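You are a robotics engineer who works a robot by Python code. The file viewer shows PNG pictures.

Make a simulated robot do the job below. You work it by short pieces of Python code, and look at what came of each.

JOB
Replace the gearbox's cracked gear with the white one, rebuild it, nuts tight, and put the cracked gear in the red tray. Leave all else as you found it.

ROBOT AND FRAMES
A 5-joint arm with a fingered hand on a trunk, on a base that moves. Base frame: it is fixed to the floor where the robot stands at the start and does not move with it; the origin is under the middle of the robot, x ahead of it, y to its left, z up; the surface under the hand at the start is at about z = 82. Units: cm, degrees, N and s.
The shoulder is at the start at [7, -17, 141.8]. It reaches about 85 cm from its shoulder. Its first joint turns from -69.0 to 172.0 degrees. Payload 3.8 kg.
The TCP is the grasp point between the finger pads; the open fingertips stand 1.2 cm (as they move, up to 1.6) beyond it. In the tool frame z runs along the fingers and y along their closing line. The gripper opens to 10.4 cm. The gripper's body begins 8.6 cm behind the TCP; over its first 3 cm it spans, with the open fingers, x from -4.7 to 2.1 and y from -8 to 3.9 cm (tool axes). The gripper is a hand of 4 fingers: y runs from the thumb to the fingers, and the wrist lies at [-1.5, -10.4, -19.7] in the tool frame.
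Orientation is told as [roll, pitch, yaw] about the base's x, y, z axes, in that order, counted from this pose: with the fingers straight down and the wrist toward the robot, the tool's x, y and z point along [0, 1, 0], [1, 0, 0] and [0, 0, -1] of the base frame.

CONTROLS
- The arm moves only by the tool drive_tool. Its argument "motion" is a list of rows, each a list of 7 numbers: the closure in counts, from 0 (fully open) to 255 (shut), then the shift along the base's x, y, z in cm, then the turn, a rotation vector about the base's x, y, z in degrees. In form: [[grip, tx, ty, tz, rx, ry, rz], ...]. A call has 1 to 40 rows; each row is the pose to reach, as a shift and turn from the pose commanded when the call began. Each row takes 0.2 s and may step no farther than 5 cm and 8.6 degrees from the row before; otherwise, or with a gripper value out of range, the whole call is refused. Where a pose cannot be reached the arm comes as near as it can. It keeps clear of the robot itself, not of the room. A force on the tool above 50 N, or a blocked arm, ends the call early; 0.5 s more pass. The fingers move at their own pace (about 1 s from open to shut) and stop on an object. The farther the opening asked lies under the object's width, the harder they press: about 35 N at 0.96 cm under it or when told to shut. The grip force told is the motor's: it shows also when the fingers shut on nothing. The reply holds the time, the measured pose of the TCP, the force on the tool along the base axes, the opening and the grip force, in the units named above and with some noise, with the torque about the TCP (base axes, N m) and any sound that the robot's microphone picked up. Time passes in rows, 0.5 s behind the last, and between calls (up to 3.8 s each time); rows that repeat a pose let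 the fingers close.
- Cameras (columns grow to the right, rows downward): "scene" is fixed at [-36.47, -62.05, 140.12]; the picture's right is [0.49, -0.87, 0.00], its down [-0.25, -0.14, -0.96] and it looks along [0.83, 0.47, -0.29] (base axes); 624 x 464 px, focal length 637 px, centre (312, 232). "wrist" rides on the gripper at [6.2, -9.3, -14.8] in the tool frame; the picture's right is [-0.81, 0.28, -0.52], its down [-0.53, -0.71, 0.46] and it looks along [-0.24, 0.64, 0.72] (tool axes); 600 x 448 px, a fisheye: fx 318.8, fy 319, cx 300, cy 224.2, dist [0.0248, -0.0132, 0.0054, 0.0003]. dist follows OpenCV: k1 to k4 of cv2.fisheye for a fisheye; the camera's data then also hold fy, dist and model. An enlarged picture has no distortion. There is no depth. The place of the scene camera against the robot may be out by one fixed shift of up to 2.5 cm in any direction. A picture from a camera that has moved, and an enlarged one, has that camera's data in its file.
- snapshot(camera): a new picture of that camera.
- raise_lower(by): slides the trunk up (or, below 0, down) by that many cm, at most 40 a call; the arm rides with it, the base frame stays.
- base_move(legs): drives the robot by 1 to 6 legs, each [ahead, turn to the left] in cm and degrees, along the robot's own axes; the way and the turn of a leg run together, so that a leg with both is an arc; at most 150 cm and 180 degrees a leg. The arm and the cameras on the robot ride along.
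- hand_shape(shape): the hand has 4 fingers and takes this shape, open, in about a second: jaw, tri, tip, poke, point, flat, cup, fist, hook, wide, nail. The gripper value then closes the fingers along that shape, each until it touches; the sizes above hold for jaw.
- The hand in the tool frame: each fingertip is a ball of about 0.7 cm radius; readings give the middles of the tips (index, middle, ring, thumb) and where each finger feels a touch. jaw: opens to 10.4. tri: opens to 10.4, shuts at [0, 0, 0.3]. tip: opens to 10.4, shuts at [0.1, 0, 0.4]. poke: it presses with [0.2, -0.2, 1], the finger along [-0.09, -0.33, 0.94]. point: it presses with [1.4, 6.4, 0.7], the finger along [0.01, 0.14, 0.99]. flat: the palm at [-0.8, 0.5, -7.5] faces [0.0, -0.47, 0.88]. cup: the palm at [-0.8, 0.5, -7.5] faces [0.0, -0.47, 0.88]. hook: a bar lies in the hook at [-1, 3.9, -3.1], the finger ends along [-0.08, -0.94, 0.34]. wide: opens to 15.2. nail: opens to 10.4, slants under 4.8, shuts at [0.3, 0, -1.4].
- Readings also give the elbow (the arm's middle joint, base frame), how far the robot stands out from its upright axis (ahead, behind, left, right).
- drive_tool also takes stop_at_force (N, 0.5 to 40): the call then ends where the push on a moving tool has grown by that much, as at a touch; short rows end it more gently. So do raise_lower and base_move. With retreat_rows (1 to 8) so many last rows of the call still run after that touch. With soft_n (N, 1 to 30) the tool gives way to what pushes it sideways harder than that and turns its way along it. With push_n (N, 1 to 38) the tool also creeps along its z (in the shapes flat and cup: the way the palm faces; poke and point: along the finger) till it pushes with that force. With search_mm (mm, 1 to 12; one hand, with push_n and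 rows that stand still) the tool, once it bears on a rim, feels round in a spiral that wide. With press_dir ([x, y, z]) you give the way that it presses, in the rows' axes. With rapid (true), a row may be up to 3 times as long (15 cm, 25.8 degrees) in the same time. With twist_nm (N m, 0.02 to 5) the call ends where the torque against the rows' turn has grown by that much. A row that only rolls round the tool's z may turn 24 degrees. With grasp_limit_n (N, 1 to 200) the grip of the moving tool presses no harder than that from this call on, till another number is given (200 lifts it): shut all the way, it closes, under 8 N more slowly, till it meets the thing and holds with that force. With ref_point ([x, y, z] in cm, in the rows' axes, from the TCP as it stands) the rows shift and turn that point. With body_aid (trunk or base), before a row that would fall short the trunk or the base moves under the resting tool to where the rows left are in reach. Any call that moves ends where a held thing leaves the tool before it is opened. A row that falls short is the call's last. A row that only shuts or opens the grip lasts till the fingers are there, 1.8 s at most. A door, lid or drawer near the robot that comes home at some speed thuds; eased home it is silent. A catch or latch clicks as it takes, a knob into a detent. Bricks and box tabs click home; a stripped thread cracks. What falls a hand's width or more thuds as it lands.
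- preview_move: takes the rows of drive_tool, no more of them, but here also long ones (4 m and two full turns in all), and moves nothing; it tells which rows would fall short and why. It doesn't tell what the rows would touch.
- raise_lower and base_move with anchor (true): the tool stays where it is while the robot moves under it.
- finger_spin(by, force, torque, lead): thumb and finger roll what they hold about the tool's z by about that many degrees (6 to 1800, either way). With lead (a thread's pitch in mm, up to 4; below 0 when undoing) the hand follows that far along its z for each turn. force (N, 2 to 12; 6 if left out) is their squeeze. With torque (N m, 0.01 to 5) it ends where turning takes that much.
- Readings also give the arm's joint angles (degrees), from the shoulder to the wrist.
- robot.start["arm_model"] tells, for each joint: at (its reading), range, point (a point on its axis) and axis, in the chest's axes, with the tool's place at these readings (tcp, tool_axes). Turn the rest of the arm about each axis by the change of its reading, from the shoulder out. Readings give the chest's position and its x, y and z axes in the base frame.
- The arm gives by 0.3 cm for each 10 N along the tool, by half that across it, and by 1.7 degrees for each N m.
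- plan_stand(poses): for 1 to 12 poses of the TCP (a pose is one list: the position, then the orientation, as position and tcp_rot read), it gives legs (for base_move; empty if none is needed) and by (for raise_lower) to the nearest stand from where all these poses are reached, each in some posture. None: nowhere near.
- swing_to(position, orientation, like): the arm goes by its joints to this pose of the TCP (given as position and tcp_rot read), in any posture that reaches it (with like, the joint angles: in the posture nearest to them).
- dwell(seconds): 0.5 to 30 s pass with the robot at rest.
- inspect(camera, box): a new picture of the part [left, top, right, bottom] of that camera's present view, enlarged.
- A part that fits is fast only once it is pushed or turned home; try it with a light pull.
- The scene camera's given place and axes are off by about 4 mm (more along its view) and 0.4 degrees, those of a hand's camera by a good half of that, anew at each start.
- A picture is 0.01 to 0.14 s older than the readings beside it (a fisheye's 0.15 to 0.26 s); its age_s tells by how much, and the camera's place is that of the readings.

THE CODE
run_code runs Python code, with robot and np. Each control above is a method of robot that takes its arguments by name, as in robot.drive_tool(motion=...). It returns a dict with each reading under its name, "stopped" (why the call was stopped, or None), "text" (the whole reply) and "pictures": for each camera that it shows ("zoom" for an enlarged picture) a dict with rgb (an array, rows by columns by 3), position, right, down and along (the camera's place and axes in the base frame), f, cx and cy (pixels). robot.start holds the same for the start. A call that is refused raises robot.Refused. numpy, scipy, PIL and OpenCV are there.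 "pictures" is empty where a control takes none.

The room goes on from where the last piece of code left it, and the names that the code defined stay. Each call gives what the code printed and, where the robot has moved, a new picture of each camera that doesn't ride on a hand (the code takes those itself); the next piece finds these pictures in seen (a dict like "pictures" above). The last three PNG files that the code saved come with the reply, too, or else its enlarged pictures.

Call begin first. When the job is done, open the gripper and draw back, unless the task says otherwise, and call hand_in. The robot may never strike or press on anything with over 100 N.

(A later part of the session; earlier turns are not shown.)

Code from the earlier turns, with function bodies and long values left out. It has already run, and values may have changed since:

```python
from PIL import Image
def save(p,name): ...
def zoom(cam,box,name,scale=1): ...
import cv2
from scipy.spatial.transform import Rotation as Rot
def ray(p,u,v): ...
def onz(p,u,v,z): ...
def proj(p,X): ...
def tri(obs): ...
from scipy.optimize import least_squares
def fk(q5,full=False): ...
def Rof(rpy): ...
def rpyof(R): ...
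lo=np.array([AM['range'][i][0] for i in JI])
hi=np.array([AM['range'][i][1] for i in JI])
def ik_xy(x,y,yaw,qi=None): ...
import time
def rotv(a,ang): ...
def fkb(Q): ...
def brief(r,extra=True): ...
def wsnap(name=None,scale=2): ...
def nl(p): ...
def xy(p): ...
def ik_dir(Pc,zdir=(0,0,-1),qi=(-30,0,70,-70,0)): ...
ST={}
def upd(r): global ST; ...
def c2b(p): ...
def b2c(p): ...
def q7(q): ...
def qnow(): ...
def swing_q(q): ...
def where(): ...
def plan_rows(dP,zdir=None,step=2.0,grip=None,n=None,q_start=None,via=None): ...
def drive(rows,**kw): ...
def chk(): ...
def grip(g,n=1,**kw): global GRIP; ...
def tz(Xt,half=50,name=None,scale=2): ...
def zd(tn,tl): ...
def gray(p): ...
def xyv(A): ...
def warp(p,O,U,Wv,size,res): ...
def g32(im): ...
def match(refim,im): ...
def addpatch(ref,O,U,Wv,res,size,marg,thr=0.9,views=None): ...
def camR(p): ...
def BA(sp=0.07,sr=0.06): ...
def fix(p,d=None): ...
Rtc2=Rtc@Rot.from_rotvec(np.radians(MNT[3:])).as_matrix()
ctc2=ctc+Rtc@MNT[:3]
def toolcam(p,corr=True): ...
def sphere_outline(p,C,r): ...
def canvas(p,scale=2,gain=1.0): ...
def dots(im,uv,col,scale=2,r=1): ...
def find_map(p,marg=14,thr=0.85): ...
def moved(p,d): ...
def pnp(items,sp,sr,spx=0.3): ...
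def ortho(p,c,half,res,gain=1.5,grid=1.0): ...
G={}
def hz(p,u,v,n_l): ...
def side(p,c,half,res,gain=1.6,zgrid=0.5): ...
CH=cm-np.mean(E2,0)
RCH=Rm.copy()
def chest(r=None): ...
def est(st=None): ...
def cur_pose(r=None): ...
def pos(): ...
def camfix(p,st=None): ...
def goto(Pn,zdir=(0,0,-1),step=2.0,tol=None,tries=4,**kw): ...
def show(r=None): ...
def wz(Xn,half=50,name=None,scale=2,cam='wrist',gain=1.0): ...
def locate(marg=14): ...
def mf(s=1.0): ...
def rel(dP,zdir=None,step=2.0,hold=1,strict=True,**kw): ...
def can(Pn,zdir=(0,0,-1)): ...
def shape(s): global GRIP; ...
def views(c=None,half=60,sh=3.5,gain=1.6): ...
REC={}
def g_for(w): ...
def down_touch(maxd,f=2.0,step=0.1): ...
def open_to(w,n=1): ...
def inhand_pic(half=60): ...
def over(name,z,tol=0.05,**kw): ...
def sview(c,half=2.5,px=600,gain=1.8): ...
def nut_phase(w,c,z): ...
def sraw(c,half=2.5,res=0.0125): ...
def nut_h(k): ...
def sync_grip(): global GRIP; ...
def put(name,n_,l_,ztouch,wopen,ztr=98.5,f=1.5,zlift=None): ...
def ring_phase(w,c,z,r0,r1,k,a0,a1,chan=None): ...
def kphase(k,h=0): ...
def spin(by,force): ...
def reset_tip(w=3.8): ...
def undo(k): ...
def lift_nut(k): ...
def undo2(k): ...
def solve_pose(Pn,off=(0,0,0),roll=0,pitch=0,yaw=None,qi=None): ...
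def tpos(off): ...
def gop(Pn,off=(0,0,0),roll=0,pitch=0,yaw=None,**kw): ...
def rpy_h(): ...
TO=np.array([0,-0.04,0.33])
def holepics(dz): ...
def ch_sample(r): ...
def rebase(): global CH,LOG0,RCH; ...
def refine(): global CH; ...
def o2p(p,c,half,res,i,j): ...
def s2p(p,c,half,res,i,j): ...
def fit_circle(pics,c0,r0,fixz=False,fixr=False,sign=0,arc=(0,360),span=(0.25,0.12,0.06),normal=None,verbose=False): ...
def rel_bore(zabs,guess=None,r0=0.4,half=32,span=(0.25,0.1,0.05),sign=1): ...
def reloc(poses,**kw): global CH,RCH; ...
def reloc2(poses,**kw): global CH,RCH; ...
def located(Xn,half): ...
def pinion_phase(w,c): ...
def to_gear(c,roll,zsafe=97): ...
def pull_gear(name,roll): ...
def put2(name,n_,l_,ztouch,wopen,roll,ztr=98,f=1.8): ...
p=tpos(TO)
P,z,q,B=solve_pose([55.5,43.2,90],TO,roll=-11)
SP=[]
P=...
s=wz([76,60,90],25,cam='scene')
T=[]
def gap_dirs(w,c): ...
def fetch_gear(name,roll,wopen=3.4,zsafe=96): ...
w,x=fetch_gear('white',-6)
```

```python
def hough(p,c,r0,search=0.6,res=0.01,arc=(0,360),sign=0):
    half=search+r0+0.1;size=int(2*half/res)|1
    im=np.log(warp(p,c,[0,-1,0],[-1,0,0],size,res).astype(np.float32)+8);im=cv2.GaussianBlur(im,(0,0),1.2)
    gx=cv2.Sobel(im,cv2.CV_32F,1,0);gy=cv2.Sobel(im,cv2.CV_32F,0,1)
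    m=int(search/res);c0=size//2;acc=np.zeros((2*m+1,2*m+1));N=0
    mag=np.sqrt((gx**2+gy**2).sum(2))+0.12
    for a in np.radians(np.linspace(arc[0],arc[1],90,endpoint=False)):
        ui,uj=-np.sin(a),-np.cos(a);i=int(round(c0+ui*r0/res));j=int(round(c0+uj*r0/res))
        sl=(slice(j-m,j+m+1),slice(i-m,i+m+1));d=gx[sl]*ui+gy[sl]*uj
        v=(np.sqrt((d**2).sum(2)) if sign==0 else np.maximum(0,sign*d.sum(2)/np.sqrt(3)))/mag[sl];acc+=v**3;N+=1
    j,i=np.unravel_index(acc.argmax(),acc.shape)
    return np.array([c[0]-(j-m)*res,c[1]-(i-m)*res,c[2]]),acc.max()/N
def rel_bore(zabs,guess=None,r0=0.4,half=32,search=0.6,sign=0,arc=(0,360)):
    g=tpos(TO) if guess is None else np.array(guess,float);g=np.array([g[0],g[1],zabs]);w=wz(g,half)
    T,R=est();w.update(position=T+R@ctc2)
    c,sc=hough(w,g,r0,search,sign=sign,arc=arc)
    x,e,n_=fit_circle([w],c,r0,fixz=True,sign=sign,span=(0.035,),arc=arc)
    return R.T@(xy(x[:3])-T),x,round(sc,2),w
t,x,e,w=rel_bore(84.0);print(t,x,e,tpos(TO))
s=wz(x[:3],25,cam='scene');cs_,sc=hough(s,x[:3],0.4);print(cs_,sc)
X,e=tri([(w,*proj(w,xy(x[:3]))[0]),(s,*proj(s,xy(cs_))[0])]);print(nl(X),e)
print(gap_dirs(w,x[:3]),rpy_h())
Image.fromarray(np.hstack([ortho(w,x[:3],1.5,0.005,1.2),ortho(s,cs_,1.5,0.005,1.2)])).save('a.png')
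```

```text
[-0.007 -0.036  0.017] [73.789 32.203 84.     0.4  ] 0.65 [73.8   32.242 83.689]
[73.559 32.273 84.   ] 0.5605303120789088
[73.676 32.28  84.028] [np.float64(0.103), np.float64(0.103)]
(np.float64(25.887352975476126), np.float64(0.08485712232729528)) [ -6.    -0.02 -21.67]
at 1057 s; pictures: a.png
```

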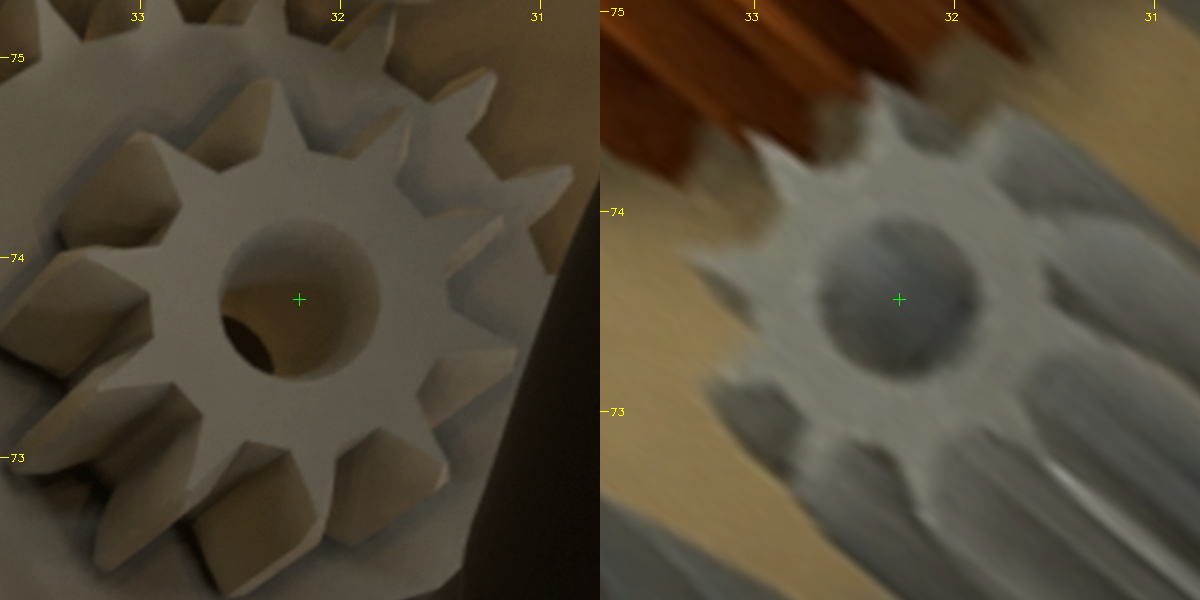

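```python
def meas():
    t,x,e,w=rel_bore(84.0,[73.6,32.3,84]);s=wz(x[:3],25,cam='scene');cs_,sc=hough(s,x[:3],0.4)
    print('wrist',x[:2],'tool',t,'scene',cs_[:2],'fk',pos(),'read',nl(ST['position']),'age',w['age_s'],ST.get('touch'))
meas();upd(robot.dwell(seconds=1));meas()
rel([0,0,0.6]);meas();upd(robot.dwell(seconds=1));meas()
rel(xy([-0.25,0,0]));meas();upd(robot.dwell(seconds=1));meas()
```

```text
wrist [73.79  32.204] tool [-0.006 -0.035  0.017] scene [73.56  32.274] fk [73.824 32.195 84.018] read [73.963 32.249 84.06 ] age 0.199 None
wrist [73.568 32.392] tool [ 0.08  -0.313  0.028] scene [73.558 32.272] fk [73.828 32.199 84.02 ] read [73.985 32.246 84.09 ] age 0.202 None
wrist [73.742 32.289] tool [-0.068 -0.144  0.701] scene [73.562 32.279] fk [73.872 32.228 84.705] read [73.771 32.16  84.61 ] age 0.187 None
wrist [73.615 32.389] tool [ 0.029 -0.3    0.653] scene [73.565 32.279] fk [73.854 32.183 84.646] read [73.79  32.167 84.61 ] age 0.19 None
wrist [73.452 32.412] tool [-0.015 -0.239  0.749] scene [73.542 32.262] fk [73.649 32.26  84.746] read [73.643 32.253 84.62 ] age 0.208 None
wrist [73.621 32.42 ] tool [ 0.057 -0.086  0.756] scene [73.571 32.28 ] fk [73.649 32.26  84.746] read [73.646 32.243 84.62 ] age 0.211 None
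at 1061 s; pictures: scene, 1123_zoom.png, 1125_zoom.png, 1126_zoom.png
```

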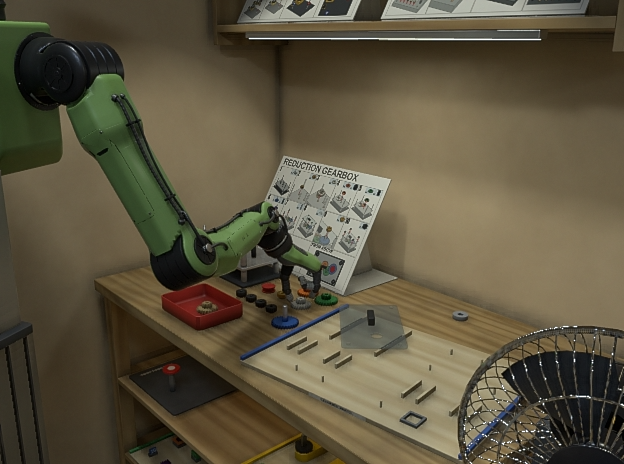

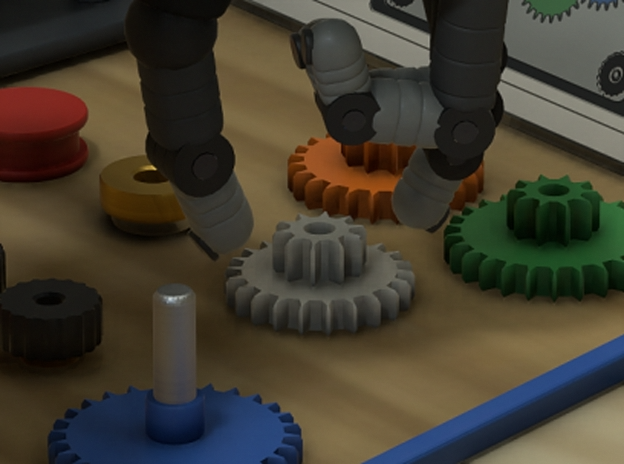

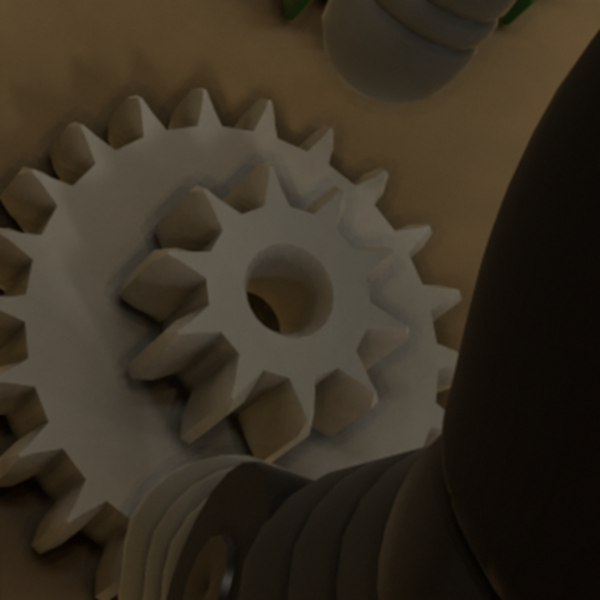

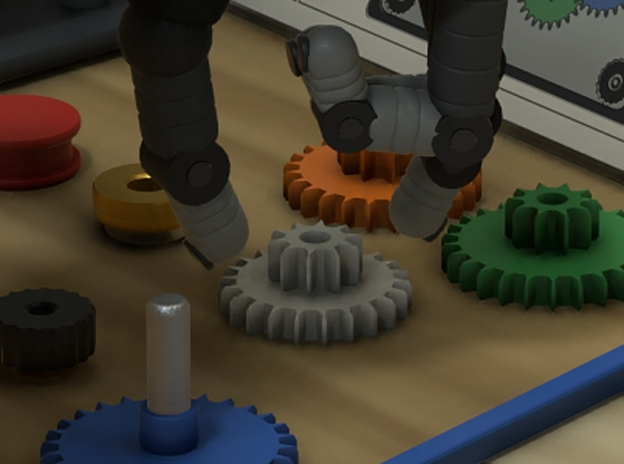

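```python
_wz=wz
def settle():
    global SETTLED
    if globals().get('SETTLED')!=ST['time_s']:
        r=upd(robot.dwell(seconds=0.6));SETTLED=r['time_s']
def wz(*a,**k):
    settle();return _wz(*a,**k)
def pos_s(): settle();return tpos(TO)
def center_on(zt,guess,zgrip,roll,r0=0.4,tol=0.05,**kw):
    settle();t,x,e,w=rel_bore(zt,guess,r0,**kw);c=x[:3]
    gop([c[0],c[1],zgrip],TO,roll=roll,tol=0.05,step=0.3,stop_at_force=2.5)
    for i in range(4):
        settle();t,x,e,w=rel_bore(zt,c,r0,**kw);d=x[:2]-tpos(TO)[:2];print('   rel',d.round(3),e,tpos(TO).round(2))
        if np.abs(d).max()<tol: break
        gop([x[0],x[1],zgrip],TO,roll=roll)
    return w,x
def gap_off(w,x): return (rpy_h()[2]-gap_dirs(w,x[:3])[0]+18)%36-18
c=[73.6,32.39,84]
gop([73.6,32.39,84.4],TO,roll=-2)
w,x=center_on(84.0,c,83.75,-2);print('off',gap_off(w,x))
r=grip(255,2,grasp_limit_n=8);show();settle();t,x,e,w=rel_bore(84.0);print(t,'off',gap_off(w,x))
open_to(3.3,2);rel([0,0,0.3]);gop([x[0],x[1],84.1],TO,roll=-6)
w,x=center_on(84.0,x[:3],83.75,-6);print('off',gap_off(w,x))
r=grip(255,3,grasp_limit_n=10);show();settle();t,x,e,w1=rel_bore(84.0,half=45);print(t,'off',gap_off(w1,x));zin=t[2]
p=tpos(TO);gop(p+[0,0,1.5],TO,roll=-6,step=0.3);settle();show()
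w2=wz(tpos(t),45)
def toolview(w,off,half=3,res=0.01,roll=0):
    """picture resampled on a plane fixed in the tool (level when the hand has this roll)"""
    q=toolcam(w);size=int(2*half/res);ii,jj=np.meshgrid(np.arange(size)-(size-1)/2,np.arange(size)-(size-1)/2)
    ex=np.array([np.cos(np.radians(roll)),0,-np.sin(np.radians(roll))])
    X=np.array(off,float)+res*(-ii.reshape(-1,1)*ex-jj.reshape(-1,1)*np.array([0,1.,0]))
    uv=(proj(q,X)-0.5).reshape(size,size,2).astype(np.float32)
    return cv2.remap(np.asarray(w['rgb']).astype(np.uint8),uv[...,0],uv[...,1],cv2.INTER_CUBIC)
a,b=toolview(w1,t,roll=-6),toolview(w2,t,roll=-6)
Image.fromarray(np.hstack([a,b,np.dstack([g32(a)*1.5,g32(b)*1.5*g32(a).mean()/g32(b).mean(),g32(b)*1.5*g32(a).mean()/g32(b).mean()]).clip(0,255).astype(np.uint8)])).save('a.png')
REC['white'].update(t=t,ref=w1)
```

```text
rel [ 0.049 -0.023] 0.6 [73.59 32.42 83.78]
off -6.636663711360441
t=1066.8 nl=[73.62 32.4  84.11] read=[73.55 32.36 84.07] rp=[1.8 0.1] yawT=-16.1 F(nlz)=[-0.4  0.5  0. ] M=[-0.01  0.02  0.03] w=1.68 gf=7.7  {'mean force': [0.21, -0.1, 0.15], 'touch': [[0.05, 0.99, 0.37], None, None, [0.09, -1.26, 0.28]]}
[ 0.063 -0.172  0.109] off -2.6269190225721886
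   rel [0.099 0.03 ] 0.66 [73.36 32.53 83.75]
   rel [-0.07   0.024] 0.66 [73.55 32.49 83.73]
   rel [ 0.079 -0.037] 0.65 [73.35 32.63 83.67]
   rel [-0.014  0.055] 0.66 [73.44 32.48 83.75]
off -7.315864549130808
t=1080.8 nl=[73.46 32.57 84.16] read=[73.57 32.6  84.13] rp=[ 6.2 -0.1] yawT=-20.9 F(nlz)=[-0.1 -0.   0.6] M=[ 0.02 -0.02 -0.01] w=1.84 gf=10.2  {'mean force': [0.21, 0.08, 0.36], 'touch': [[0.04, 0.99, 0.33], None, None, [0.14, -1.22, 0.4]]}
[ 0.058 -0.156  0.171] off -2.899433622125045
t=1083.7 nl=[73.46 32.52 85.63] read=[73.51 32.4  85.74] rp=[5.8 0.1] yawT=-22.5 F(nlz)=[-1.5  0.3  0. ] M=[-0.01 -0.    0.02] w=1.81 gf=9.7  {'mean force': [-0.07, -0.09, -0.15], 'touch': [[0.18, 1.03, 0.47], None, None, [0.06, -1.34, 0.42]]}
at 1084 s; pictures: scene, a.png
```

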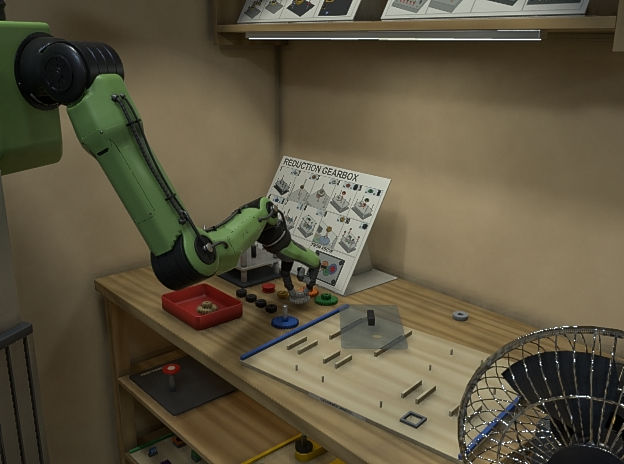

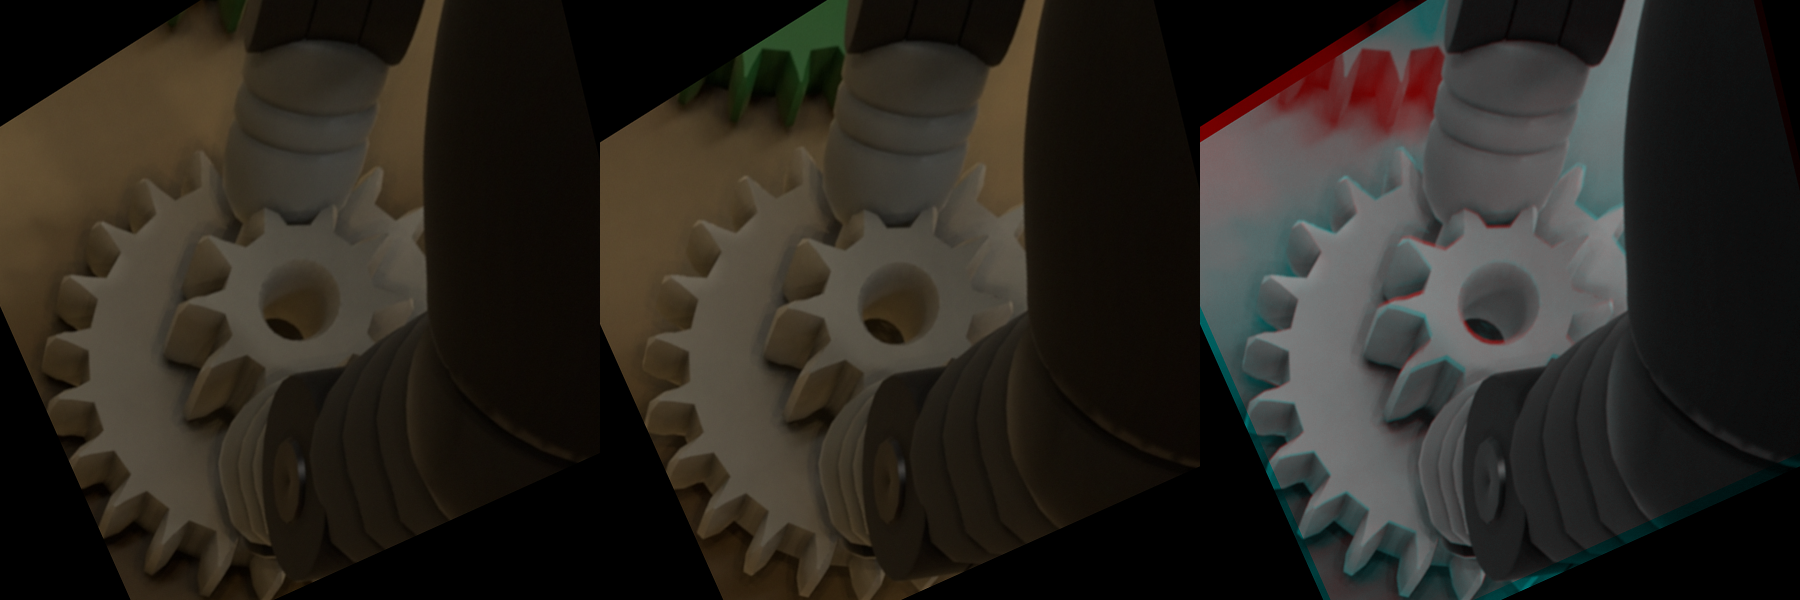

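```python
def axis_tool(roll): return np.array([np.sin(np.radians(roll)),0,np.cos(np.radians(roll))])
def true_pose():
    """tool pose from the picture map"""
    z=wz([84,64,91],150);T,R=est();z.update(position=T+R@ctc2);ob=find_map(z,16)
    if len(ob)<6: print('map: few',len(ob));return T,R,np.zeros(6)
    d,e=pnp([(z,ob)],0.07,0.07);zz=moved(z,d);Rt=camR(zz)@Rtc2.T
    return zz['position']-Rt@ctc2,Rt,d
def align(off,target,roll,pitch=0,tol=0.04,n=5,**kw):
    for i in range(n):
        settle();T,R,d=true_pose();p=nl(T+R@off);e=np.array(target)-p;print('   err',e.round(3),'fk-map',(tpos(off)-p).round(3))
        if np.abs(e[:2]).max()<tol and abs(e[2])<0.15: break
        if i<n-1: gop(tpos(off)+e*[1,1,1 if abs(e[2])>0.1 else 0],off,roll=roll,pitch=pitch,**kw)
    return T,R,d
print(est()[1].T@[0,0,-1],axis_tool(-6))
bW=t+2.0*axis_tool(-6)+[0,0.04,0]
p=tpos(TO);gop([p[0],p[1],98],TO,roll=-6,step=1.5);gop([*G['pW'][:2],95.8],bW,roll=-6,step=2)
gop([*G['pW'][:2],92.4],bW,roll=-6,step=1,tol=0.08);gop(G['pW']+[0,0,0.4],bW,roll=-6,step=0.4,stop_at_force=2.5);show()
T,R,d=align(bW,G['pW']+[0,0,0.4],-6)
w3=wz(tpos(t),45)
Image.fromarray(np.hstack([toolview(w3,t,roll=-6),sview(G['pW']+[0,0,0.6],3.2)])).save('a.png')
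```

```text
[-0.101  0.002  0.995] [-0.105  0.     0.995]
t=1092.4 nl=[75.09 63.87 92.52] read=[75.16 63.93 92.53] rp=[ 5.8 -0.1] yawT=26.1 F(nlz)=[-0.6  0.4 -0.5] M=[-0.04  0.04  0.04] w=1.81 gf=10.0  {'touch': [[0.08, 1.02, 0.38], None, None, [0.16, -1.28, 0.53]]}
   err [-0.067  0.015  0.097] fk-map [-0.015 -0.075 -0.046]
   err [ 0.026 -0.074  0.099] fk-map [-0.026 -0.026 -0.037]
   err [-0.095  0.027  0.134] fk-map [ 0.057 -0.002  0.11 ]
   err [ 0.049  0.041 -0.062] fk-map [ 0.05  -0.056  0.064]
   err [ 0.046 -0.063 -0.051] fk-map [ 0.004 -0.061  0.016]
at 1098 s; pictures: scene, a.png
```

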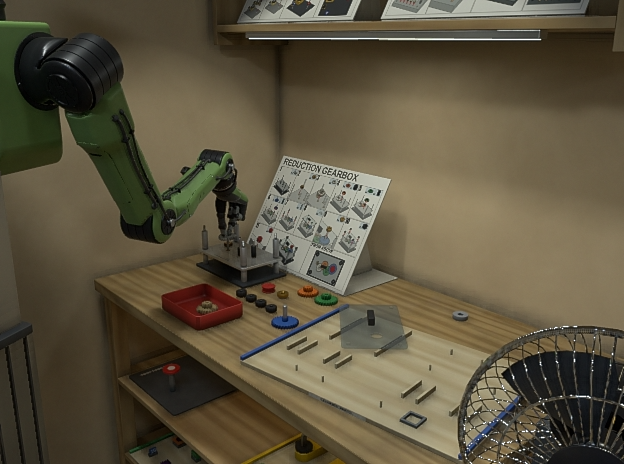

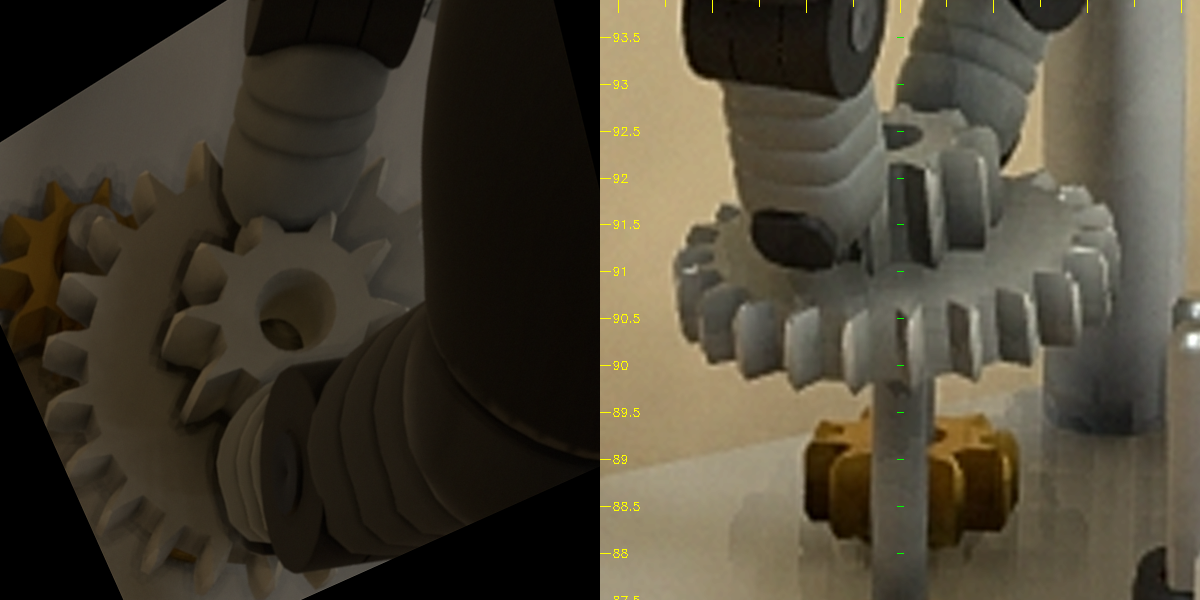

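```python
def lower_on(off,c,zto,roll,f=2.0,step=0.1,pitch=0,bias=(0,0)):
    r=gop([c[0]+bias[0],c[1]+bias[1],zto],off,roll=roll,pitch=pitch,step=step,hold=0,stop_at_force=f);show();print('   bottom',tpos(off).round(2));return r
r=lower_on(bW,G['pW'],89.2,-6,bias=(0.02,-0.04))
T_=[sview(G['pW']+[0,0,-0.5],3.2),canvas(wz(tpos(t),55),1,1.8)]
Image.fromarray(np.hstack(T_)).save('a.png')
```

```text
t=1100.4 nl=[75.01 63.99 92.09] read=[75.04 63.97 92.15] rp=[ 6.1 -0.1] yawT=25.9 F(nlz)=[ 0.5 -0.6 -0.4] M=[-0.01 -0.01 -0.01] w=1.67 gf=9.9 STOP: stopped in row 9: the force on the tool changed by as much as was asked; the commanded pose now lies on the row's line, as far along as the tool got {'touch': [[0.05, 1.05, 0.4], None, None, [0.14, -1.25, 0.51]], 'stopped in row 9': "the force on the tool changed by as much as was asked; the commanded pose now lies on the row's line, as far along as the tool got"}
   bottom [74.87 64.01 89.92]
at 1101 s; pictures: scene, a.png
```

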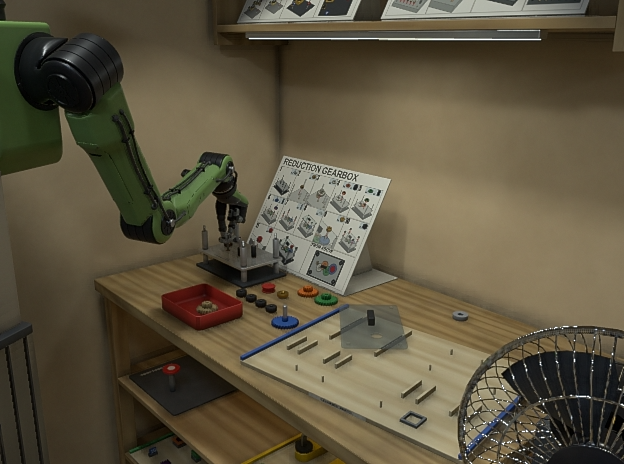

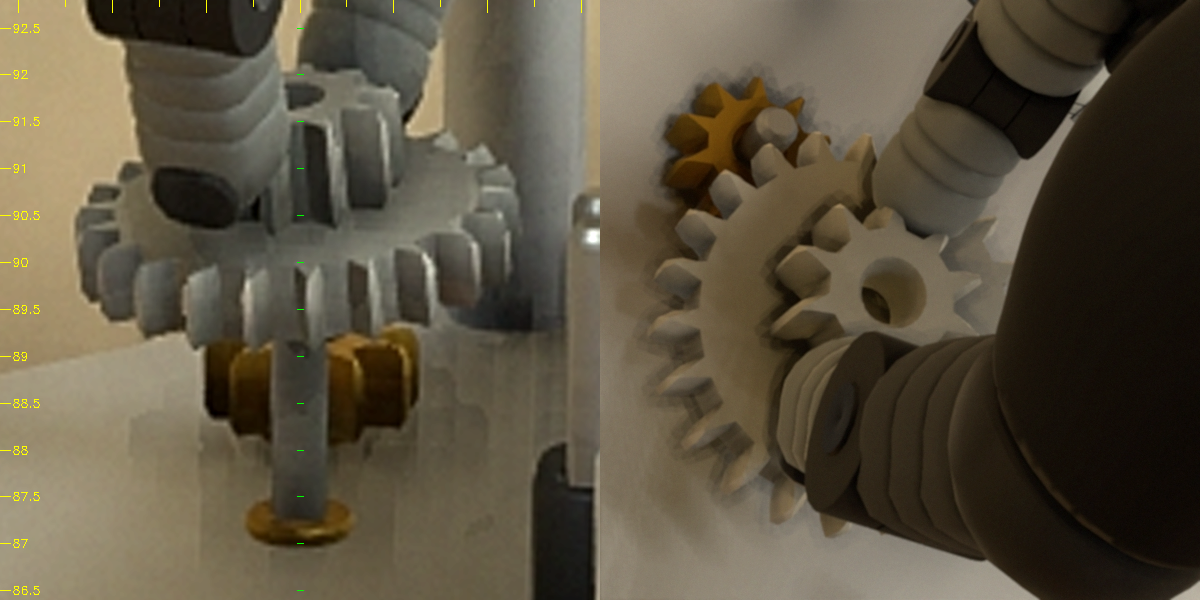

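```python
def circ(p,c,r,n=60):
    a=np.linspace(0,2*np.pi,n);return proj(p,xyv(np.c_[c[0]+r*np.cos(a),c[1]+r*np.sin(a),np.full(n,c[2])]))
def wtrue(c,half):
    T,R,d=true_pose();w=wz(c,half);Rc=R@Rtc2;w.update(position=T+R@ctc2,right=Rc[:,0],down=Rc[:,1],along=Rc[:,2]);return w,T,R
print(mf(1.0))
w,T,R=wtrue(tpos(t),14)
zt=nl(T+R@t)[2];c,sc=hough(w,np.r_[nl(T+R@t)[:2],zt],0.4,0.3);print('top',c,sc,'pin',G['pW'])
im=canvas(w,2,2.5);dots(im,circ(w,c,0.4),(0,255,0));dots(im,circ(w,c-[0,0,2],0.4),(255,255,0));dots(im,circ(w,G['pW'],0.18),(255,0,0));dots(im,circ(w,G['pW']-[0,0,.15],0.3),(255,0,255))
Image.fromarray(im).save('a.png')
```

```text
[-1.044 -0.316 -0.65 ]
top [74.695 63.964 91.915] 0.6582661562725437 pin [74.91 63.97 90.1 ]
at 1103 s; pictures: scene, a.png
```

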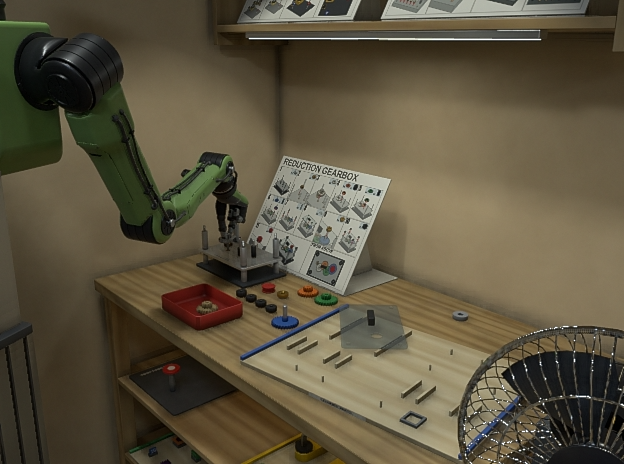

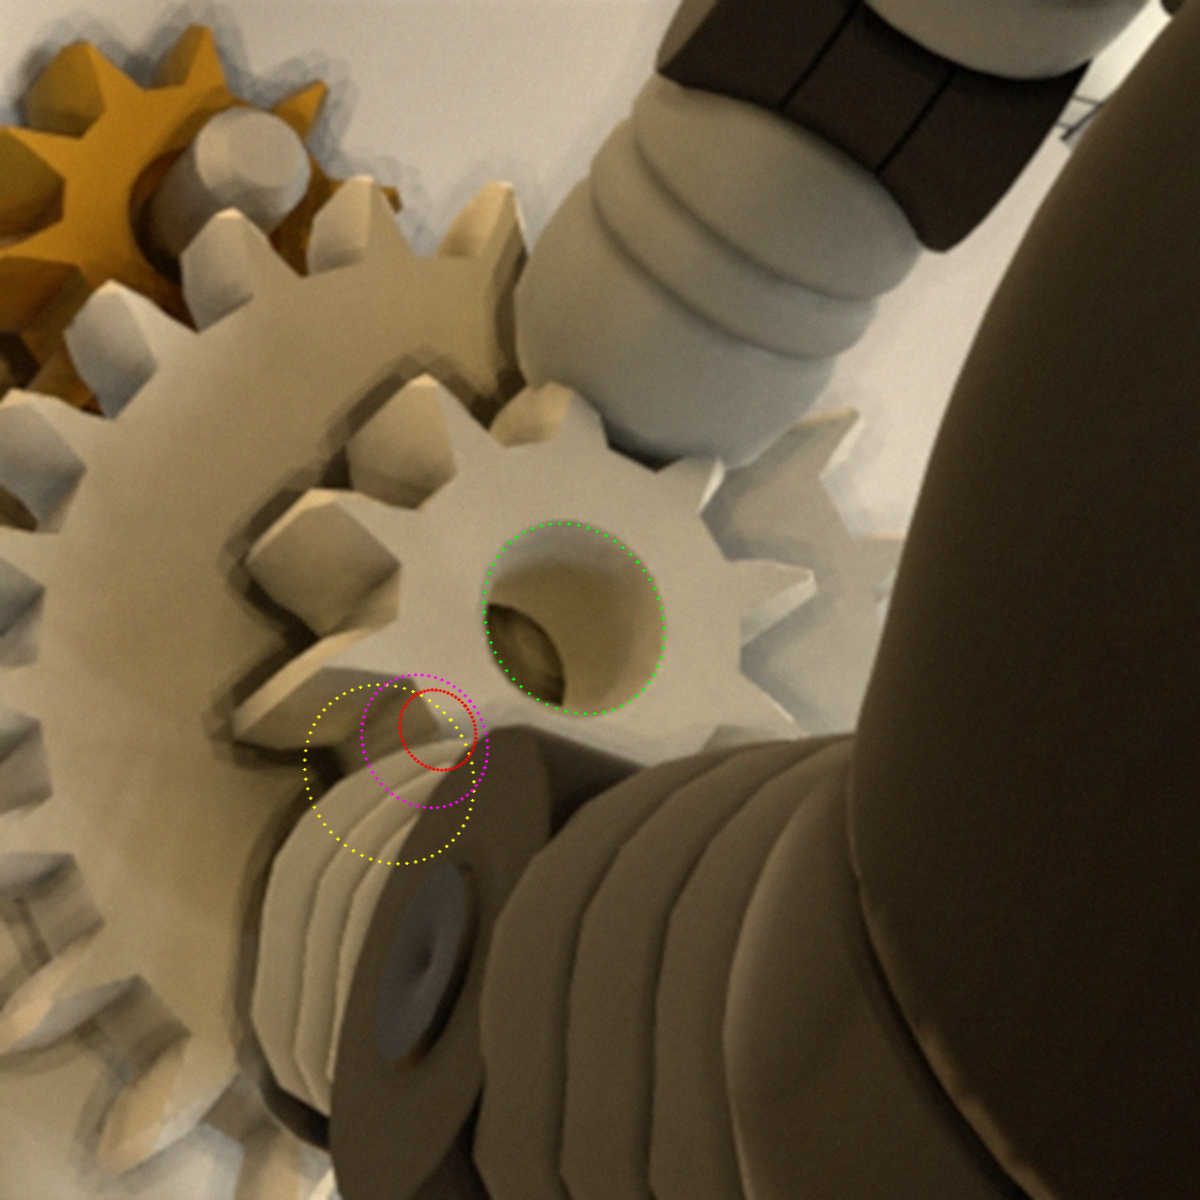

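```python
def star_edges(N,rf,hw,ra,z,ph):
    """points and outward normals along the top outline of a gear; ph in deg"""
    P=[];Nn_=[];b=np.arcsin(hw/rf)
    for k in range(N):
        a=np.radians(ph)+2*np.pi*k/N;pt=lambda r,t:np.array([r*np.cos(t),r*np.sin(t)])
        for A,B,ss in ((pt(rf,a-b),pt(ra,a),(0.25,0.55)),(pt(ra,a),pt(rf,a+b),(0.45,0.75)),(pt(rf,a+b),pt(rf,a+2*np.pi/N-b),(0.3,0.7))):
            d=(B-A)/np.linalg.norm(B-A)
            for s in ss: P.append(np.r_[A+s*(B-A),z]);Nn_.append([d[1],-d[0],0])
    return np.array(P),np.array(Nn_)
def gear_model(N,ph1,ph2,sh):
    P1,N1=star_edges(10,sh[0],sh[1],sh[2],0,ph1);P2,N2=star_edges(N,N*0.1+sh[3],sh[4],N*0.1+sh[5],-1.2,ph2)
    a=np.linspace(0,2*np.pi,30,endpoint=False);N3=np.c_[np.cos(a),np.sin(a),0*a]
    return np.vstack([P1,P2,0.4*N3]),np.vstack([N1,N2,N3])
def grad_imgs(w,s):
    im=cv2.GaussianBlur(np.log(np.asarray(w['rgb']).astype(np.float32)+8),(0,0),s)
    return cv2.Sobel(im,cv2.CV_32F,1,0)*s,cv2.Sobel(im,cv2.CV_32F,0,1)*s
def samp(im,uv): return cv2.remap(im,(uv[:,0:1]-.5).astype(np.float32),(uv[:,1:2]-.5).astype(np.float32),cv2.INTER_LINEAR)[:,0]
def gear_uv(w,N,x,sh):
    P,Nm=gear_model(N,x[5],x[6],sh);R=Rot.from_rotvec(np.radians([x[3],x[4],0])).as_matrix()
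    Tg=np.c_[-Nm[:,1],Nm[:,0],Nm[:,2]]
    uv=proj(w,xyv(x[:3]+P@R.T));tv=proj(w,xyv(x[:3]+(P+0.01*Tg)@R.T))-uv;tv/=np.linalg.norm(tv,axis=1,keepdims=True)
    return uv,np.c_[tv[:,1],-tv[:,0]]
def gear_score(w,g,N,x,sh):
    uv,nv=gear_uv(w,N,x,sh);gx,gy=samp(g[0],uv),samp(g[1],uv)
    d=np.sqrt(((gx*nv[:,:1]+gy*nv[:,1:])**2).sum(1));m=np.sqrt((gx**2+gy**2).sum(1))
    return ((d/(m+1e-6))**4*m/(m+0.35)).mean()
from scipy.optimize import minimize
SH=np.array([0.75,0.15,1.13,-0.25,0.16,0.13])
def fit_gear(w,N,c,free_shape=False,level=False,tilts=None):
    """x = centre of pinion top (n,l,z), tilt about n, tilt about l, pinion phase, wheel phase"""
    global SH
    c,sc=hough(w,c,0.4,0.4);g=grad_imgs(w,2.0);x=np.r_[c,0,0,0,0]
    ph=np.arange(0,36,1.);x[5]=ph[np.argmax([gear_score(w,g,N,np.r_[x[:5],p,0],SH) for p in ph])]
    cand=[(gear_score(w,g,N,np.r_[x[:3],a,b,x[5],p],SH),a,b,p) for a in ([0] if level else np.arange(-7.5,7.6,2.5)) for b in ([0] if level else np.arange(-7.5,7.6,2.5)) for p in np.arange(0,360/N,1.5)]
    _,x[3],x[4],x[6]=max(cand)
    for s in (2.0,1.2):
        g=grad_imgs(w,s);idx=[0,1,5,6] if level else [0,1,3,4,5,6];sc_=np.array([.02,.02,1,1,1,1,.5])[idx]
        def f(y):
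            xx=x.copy();xx[idx]+=y[:len(idx)]*sc_;return -gear_score(w,g,N,xx,SH+(y[len(idx):]*0.02 if free_shape else 0))
        n=len(idx)+(6 if free_shape else 0)
        r=minimize(f,np.zeros(n),method='Nelder-Mead',options=dict(initial_simplex=np.vstack([np.zeros(n),np.eye(n)]),maxfev=700,xatol=0.02,fatol=1e-5))
        x[idx]+=r.x[:len(idx)]*sc_
        if free_shape: SH=SH+r.x[len(idx):]*0.02
    return x,-r.fun
def draw_gear(w,N,x,gain=2.2,scale=1.3):
    im=canvas(w,scale,gain);dots(im,gear_uv(w,N,x,SH)[0],(0,255,0),scale);return im
def gear_bottom(x): return x[:3]+Rot.from_rotvec(np.radians([x[3],x[4],0])).as_matrix()@np.array([0,0,-2.0])
t0=time.time()
x1,sc=fit_gear(w1,22,[73.4,32.6,84.0],free_shape=True,level=True);print(x1,sc,SH)
x1b,sc=fit_gear(w1,22,[73.4,32.6,84.0]);print(x1b,sc)
w,T,R=wtrue(tpos(t),50);x2,sc=fit_gear(w,22,np.r_[c[:2],zt]);print(x2,sc,'bottom',gear_bottom(x2),time.time()-t0)
Image.fromarray(np.hstack([draw_gear(w1,22,x1),draw_gear(w,22,x2)])).save('a.png')
```

```text
[73.344 32.701 84.     0.     0.    33.597 12.911] 0.4946273850961563 [ 0.753  0.136  1.053 -0.241  0.121  0.193]
[73.34  32.71  84.    -1.065 -1.612 33.279 13.53 ] 0.5140588925724173
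[74.693 63.961 91.915  0.58  -5.209  8.109  9.999] 0.4335874909431481 bottom [74.875 63.982 89.924] 8.968653678894043
at 1103 s; pictures: a.png
```

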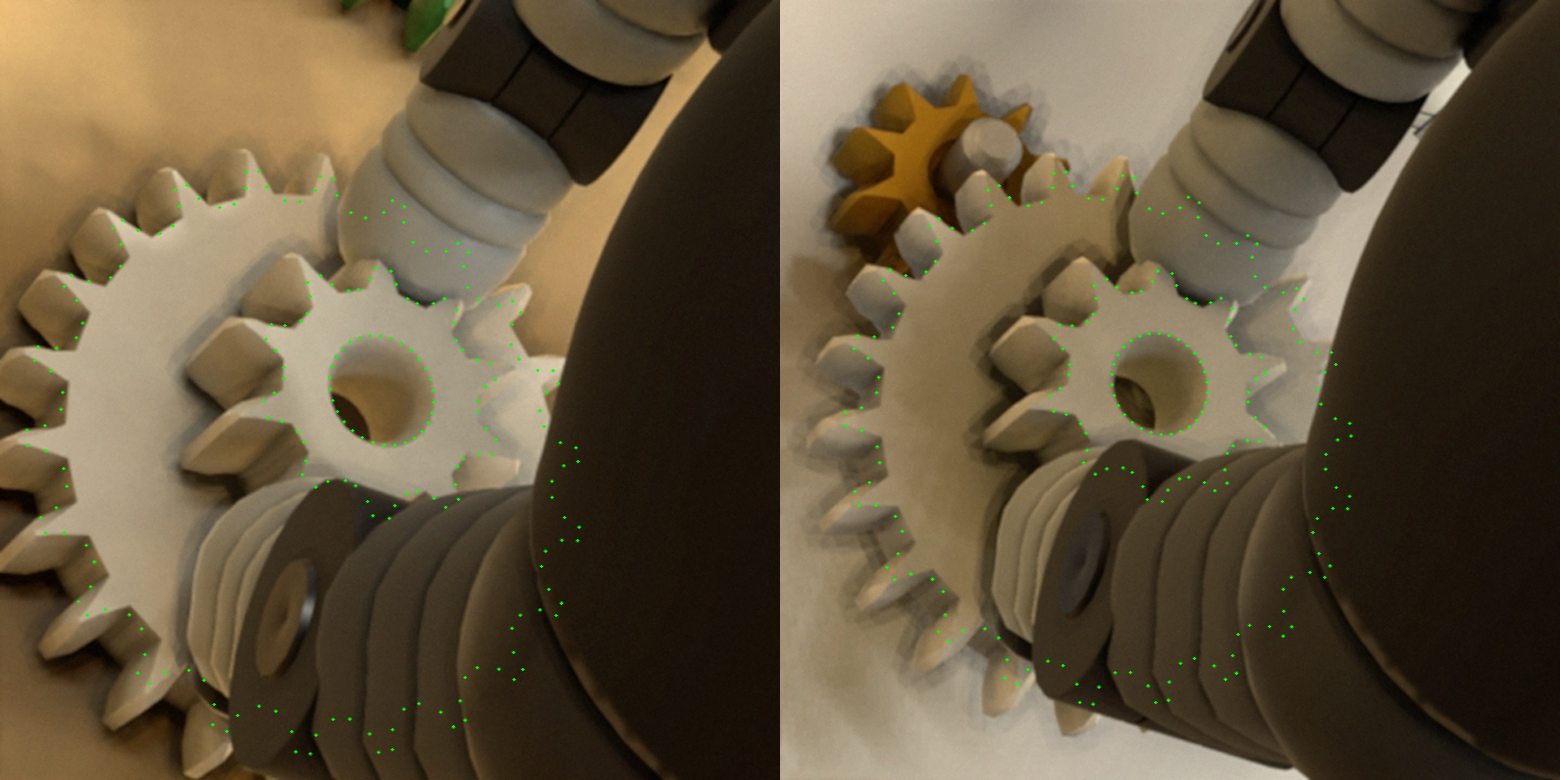

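```python
SH=np.array([0.75,0.15,1.13,-0.25,0.16,0.13])
wr=REC['white']['putpic'];xr,sc=fit_gear(wr,22,[73.6,32.4,84.0],free_shape=True,level=True);print(xr,sc,SH)
xr2,sc=fit_gear(wr,22,[73.6,32.4,84.0]);print(xr2,sc)
def fit_gear2(w,N,c,rng=14):
    c,sc=hough(w,c,0.4,0.4);g=grad_imgs(w,2.0);x=np.r_[c,0,0,0,0]
    ph=np.arange(0,36,1.);x[5]=ph[np.argmax([gear_score(w,g,N,np.r_[x[:5],p,0],SH) for p in ph])]
    cand=sorted([(gear_score(w,g,N,np.r_[x[:3],a,b,x[5],p],SH),a,b,p) for a in np.arange(-rng,rng+.1,2) for b in np.arange(-rng,rng+.1,2) for p in np.arange(0,360/N,1.5)],reverse=True)[:5]
    out=[];g=grad_imgs(w,1.5);idx=[0,1,3,4,5,6];sc_=np.array([.015,.015,1,1,1,.5])
    for _,a,b,p in cand:
        x0=np.r_[x[:3],a,b,x[5],p]
        def f(y):
            xx=x0.copy();xx[idx]+=y*sc_;return -gear_score(w,g,N,xx,SH)
        r=minimize(f,np.zeros(6),method='Nelder-Mead',options=dict(initial_simplex=np.vstack([np.zeros(6),np.eye(6)]),maxfev=300,xatol=0.03,fatol=1e-4))
        x0[idx]+=r.x*sc_;out.append((-r.fun,x0))
    out.sort(key=lambda o:-o[0]);return out[0][1],out[0][0]
x2,sc=fit_gear2(w,22,np.r_[c[:2],zt]);print(x2,sc,'bottom',gear_bottom(x2))
Image.fromarray(np.hstack([draw_gear(wr,22,xr,1.5),draw_gear(w,22,x2)])).save('a.png')
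```

```text
[73.642 32.419 84.     0.     0.     6.101  5.373] 0.5323968748117712 [ 0.75   0.12   1.135 -0.222  0.126  0.196]
[73.637 32.429 84.    -0.693 -0.747  6.518  5.617] 0.5471736143970457
[74.694 63.969 91.915  0.157 -5.163  8.122 10.035] 0.4492927729867748 bottom [74.874 63.974 89.924]
at 1103 s; pictures: a.png
```

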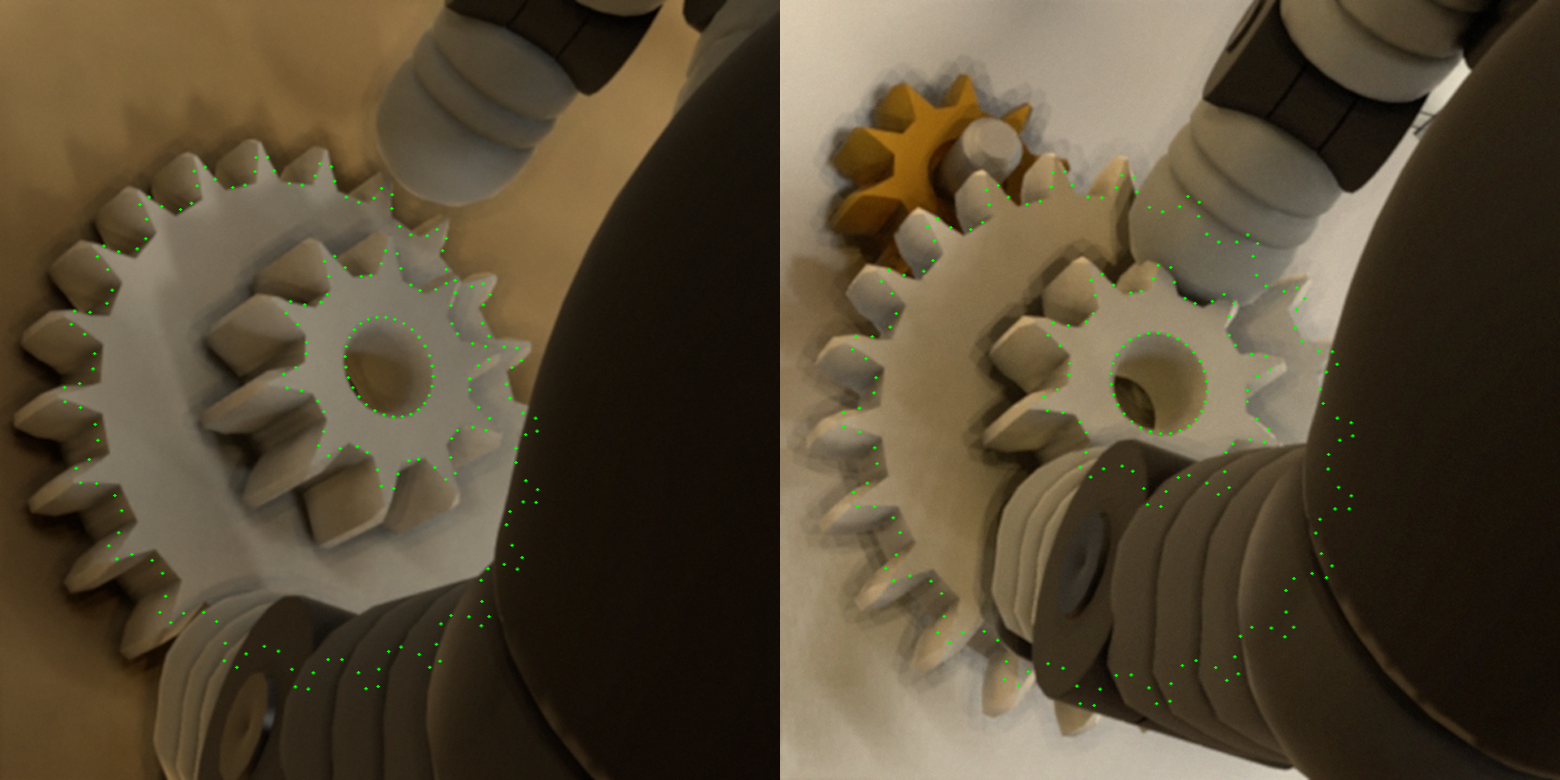

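```python
def solve_axis(Pn,off,ax):
    Pc=RCH.T@(xy(np.array(Pn,float))-CH);off=np.array(off,float);ax=np.array(ax,float)/np.linalg.norm(ax)
    def f(q):
        P,A=fk(q);return np.r_[P+A@off-Pc,30*(RCH@A@ax)[:2]]
    r=least_squares(f,np.clip(qnow(),lo+.1,hi-.1),bounds=(lo,hi),xtol=1e-10,ftol=1e-10)
    if r.cost>1e-3: raise RuntimeError('no pose')
    P,A=fk(r.x);return nl(CH+RCH@P),(RCH@A)[:,2]
def goa(Pn,off,ax,**kw):
    P,z=solve_axis(Pn,off,ax);return goto(P,z,**kw)
def held_gear(N,ttop,bias=(-0.7,-0.7)):
    """pose of the held gear in the tool frame: top, axis(down), bottom"""
    settle();T,R=est();c=nl(T+R@ttop);w=wz(c,50);w.update(position=T+R@ctc2)
    x,sc=fit_gear2(w,N,c,10);x[3:5]-=bias
    top=R.T@(xy(x[:3])-T);bot=R.T@(xy(gear_bottom(x))-T);print('   gear tilt',x[3:5].round(1),'score',round(sc,2),'top',top.round(2),'bot',bot.round(2))
    return top,(bot-top)/2,bot,w,x
rel([0,0,0.6],step=0.15)
top,ax,bot,w,x=held_gear(22,t+[0,-0.1,0])
goa(G['pW']+[0,0,0.45],bot,ax,step=0.4);show();print(rpy_h())
top,ax,bot,w,x=held_gear(22,top)
Image.fromarray(np.hstack([draw_gear(w,22,x,scale=1),sview(G['pW']+[0,0,0.6],3.2)])).save('a.png')
```

```text
gear tilt [ 1.5 -5.2] score 0.45 top [ 0.12 -0.27  0.18] bot [-0.12 -0.09  2.15]
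t=1105.5 nl=[75.27 63.92 92.7 ] read=[75.26 63.98 92.81] rp=[6.9 5.2] yawT=23.9 F(nlz)=[-0.8  1.   0.1] M=[-0.01 -0.    0.01] w=1.63 gf=9.9  {'touch': [[0.13, 1.04, 0.36], None, None, [0.08, -1.33, 0.49]]}
[-6.84  5.24 23.85]
   gear tilt [-1.   1.4] score 0.45 top [ 0.12 -0.24  0.17] bot [-0.13 -0.12  2.16]
at 1106 s; pictures: scene, a.png
```

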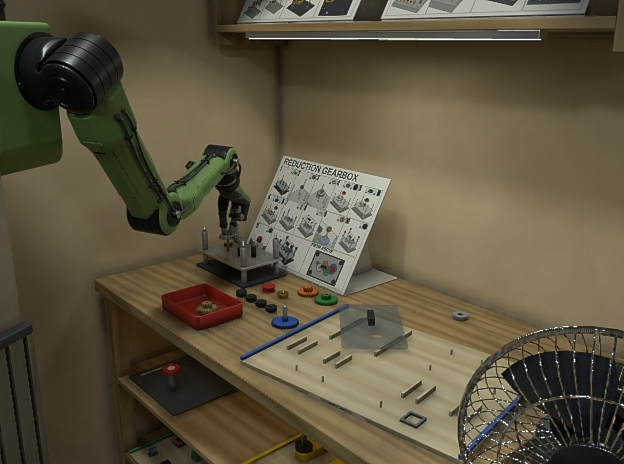

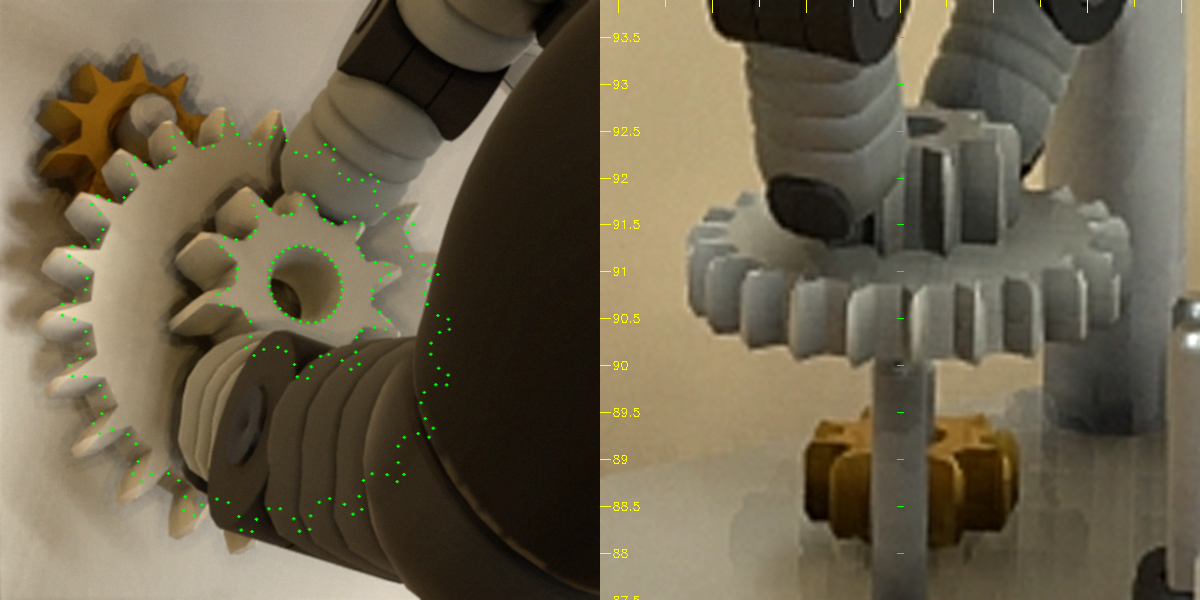

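```python
def aligna(off,ax,target,tol=0.045,n=6):
    for i in range(n):
        settle();T,R,d=true_pose();p=nl(T+R@off);e=np.array(target)-p;print('   err',e.round(3),'fk-map',(tpos(off)-p).round(3))
        if np.abs(e[:2]).max()<tol: break
        if i<n-1: goa(tpos(off)+e*[.8,.8,0.5],off,ax)
    return e
def lower_a(off,ax,dz,f=2.5,step=0.1,**kw):
    p=tpos(off);P,z=solve_axis(p-[0,0,dz],off,ax);rows=plan_rows(xy(P)-est()[0],z,n=int(min(40,max(2,round(dz/step)))))
    r=drive(rows,stop_at_force=f,**kw);show();print('   bottom',tpos(off).round(2));return r
e=aligna(bot,ax,G['pW']+[0,0,0.35])
r=lower_a(bot,ax,1.5);print(mf(0.8))
Image.fromarray(np.hstack([sview(G['pW']+[0,0,-0.5],3.2),canvas(wz(tpos(top),55),1,1.8)])).save('a.png')
```

```text
err [-0.034 -0.015 -0.173] fk-map [-0.017 -0.09  -0.062]
t=1109.3 nl=[75.15 63.91 91.19] read=[75.27 63.94 91.19] rp=[7.3 3.9] yawT=23.3 F(nlz)=[ 0.2 -1.1 -1.1] M=[-0.    0.04 -0.01] w=1.82 gf=10.0  {'touch': [[0.14, 0.93, 0.38], None, None, [0.13, -1.28, 0.47]]}
   bottom [74.84 63.94 89.05]
[-0.308 -0.268 -0.14 ]
at 1111 s; pictures: scene, a.png
```

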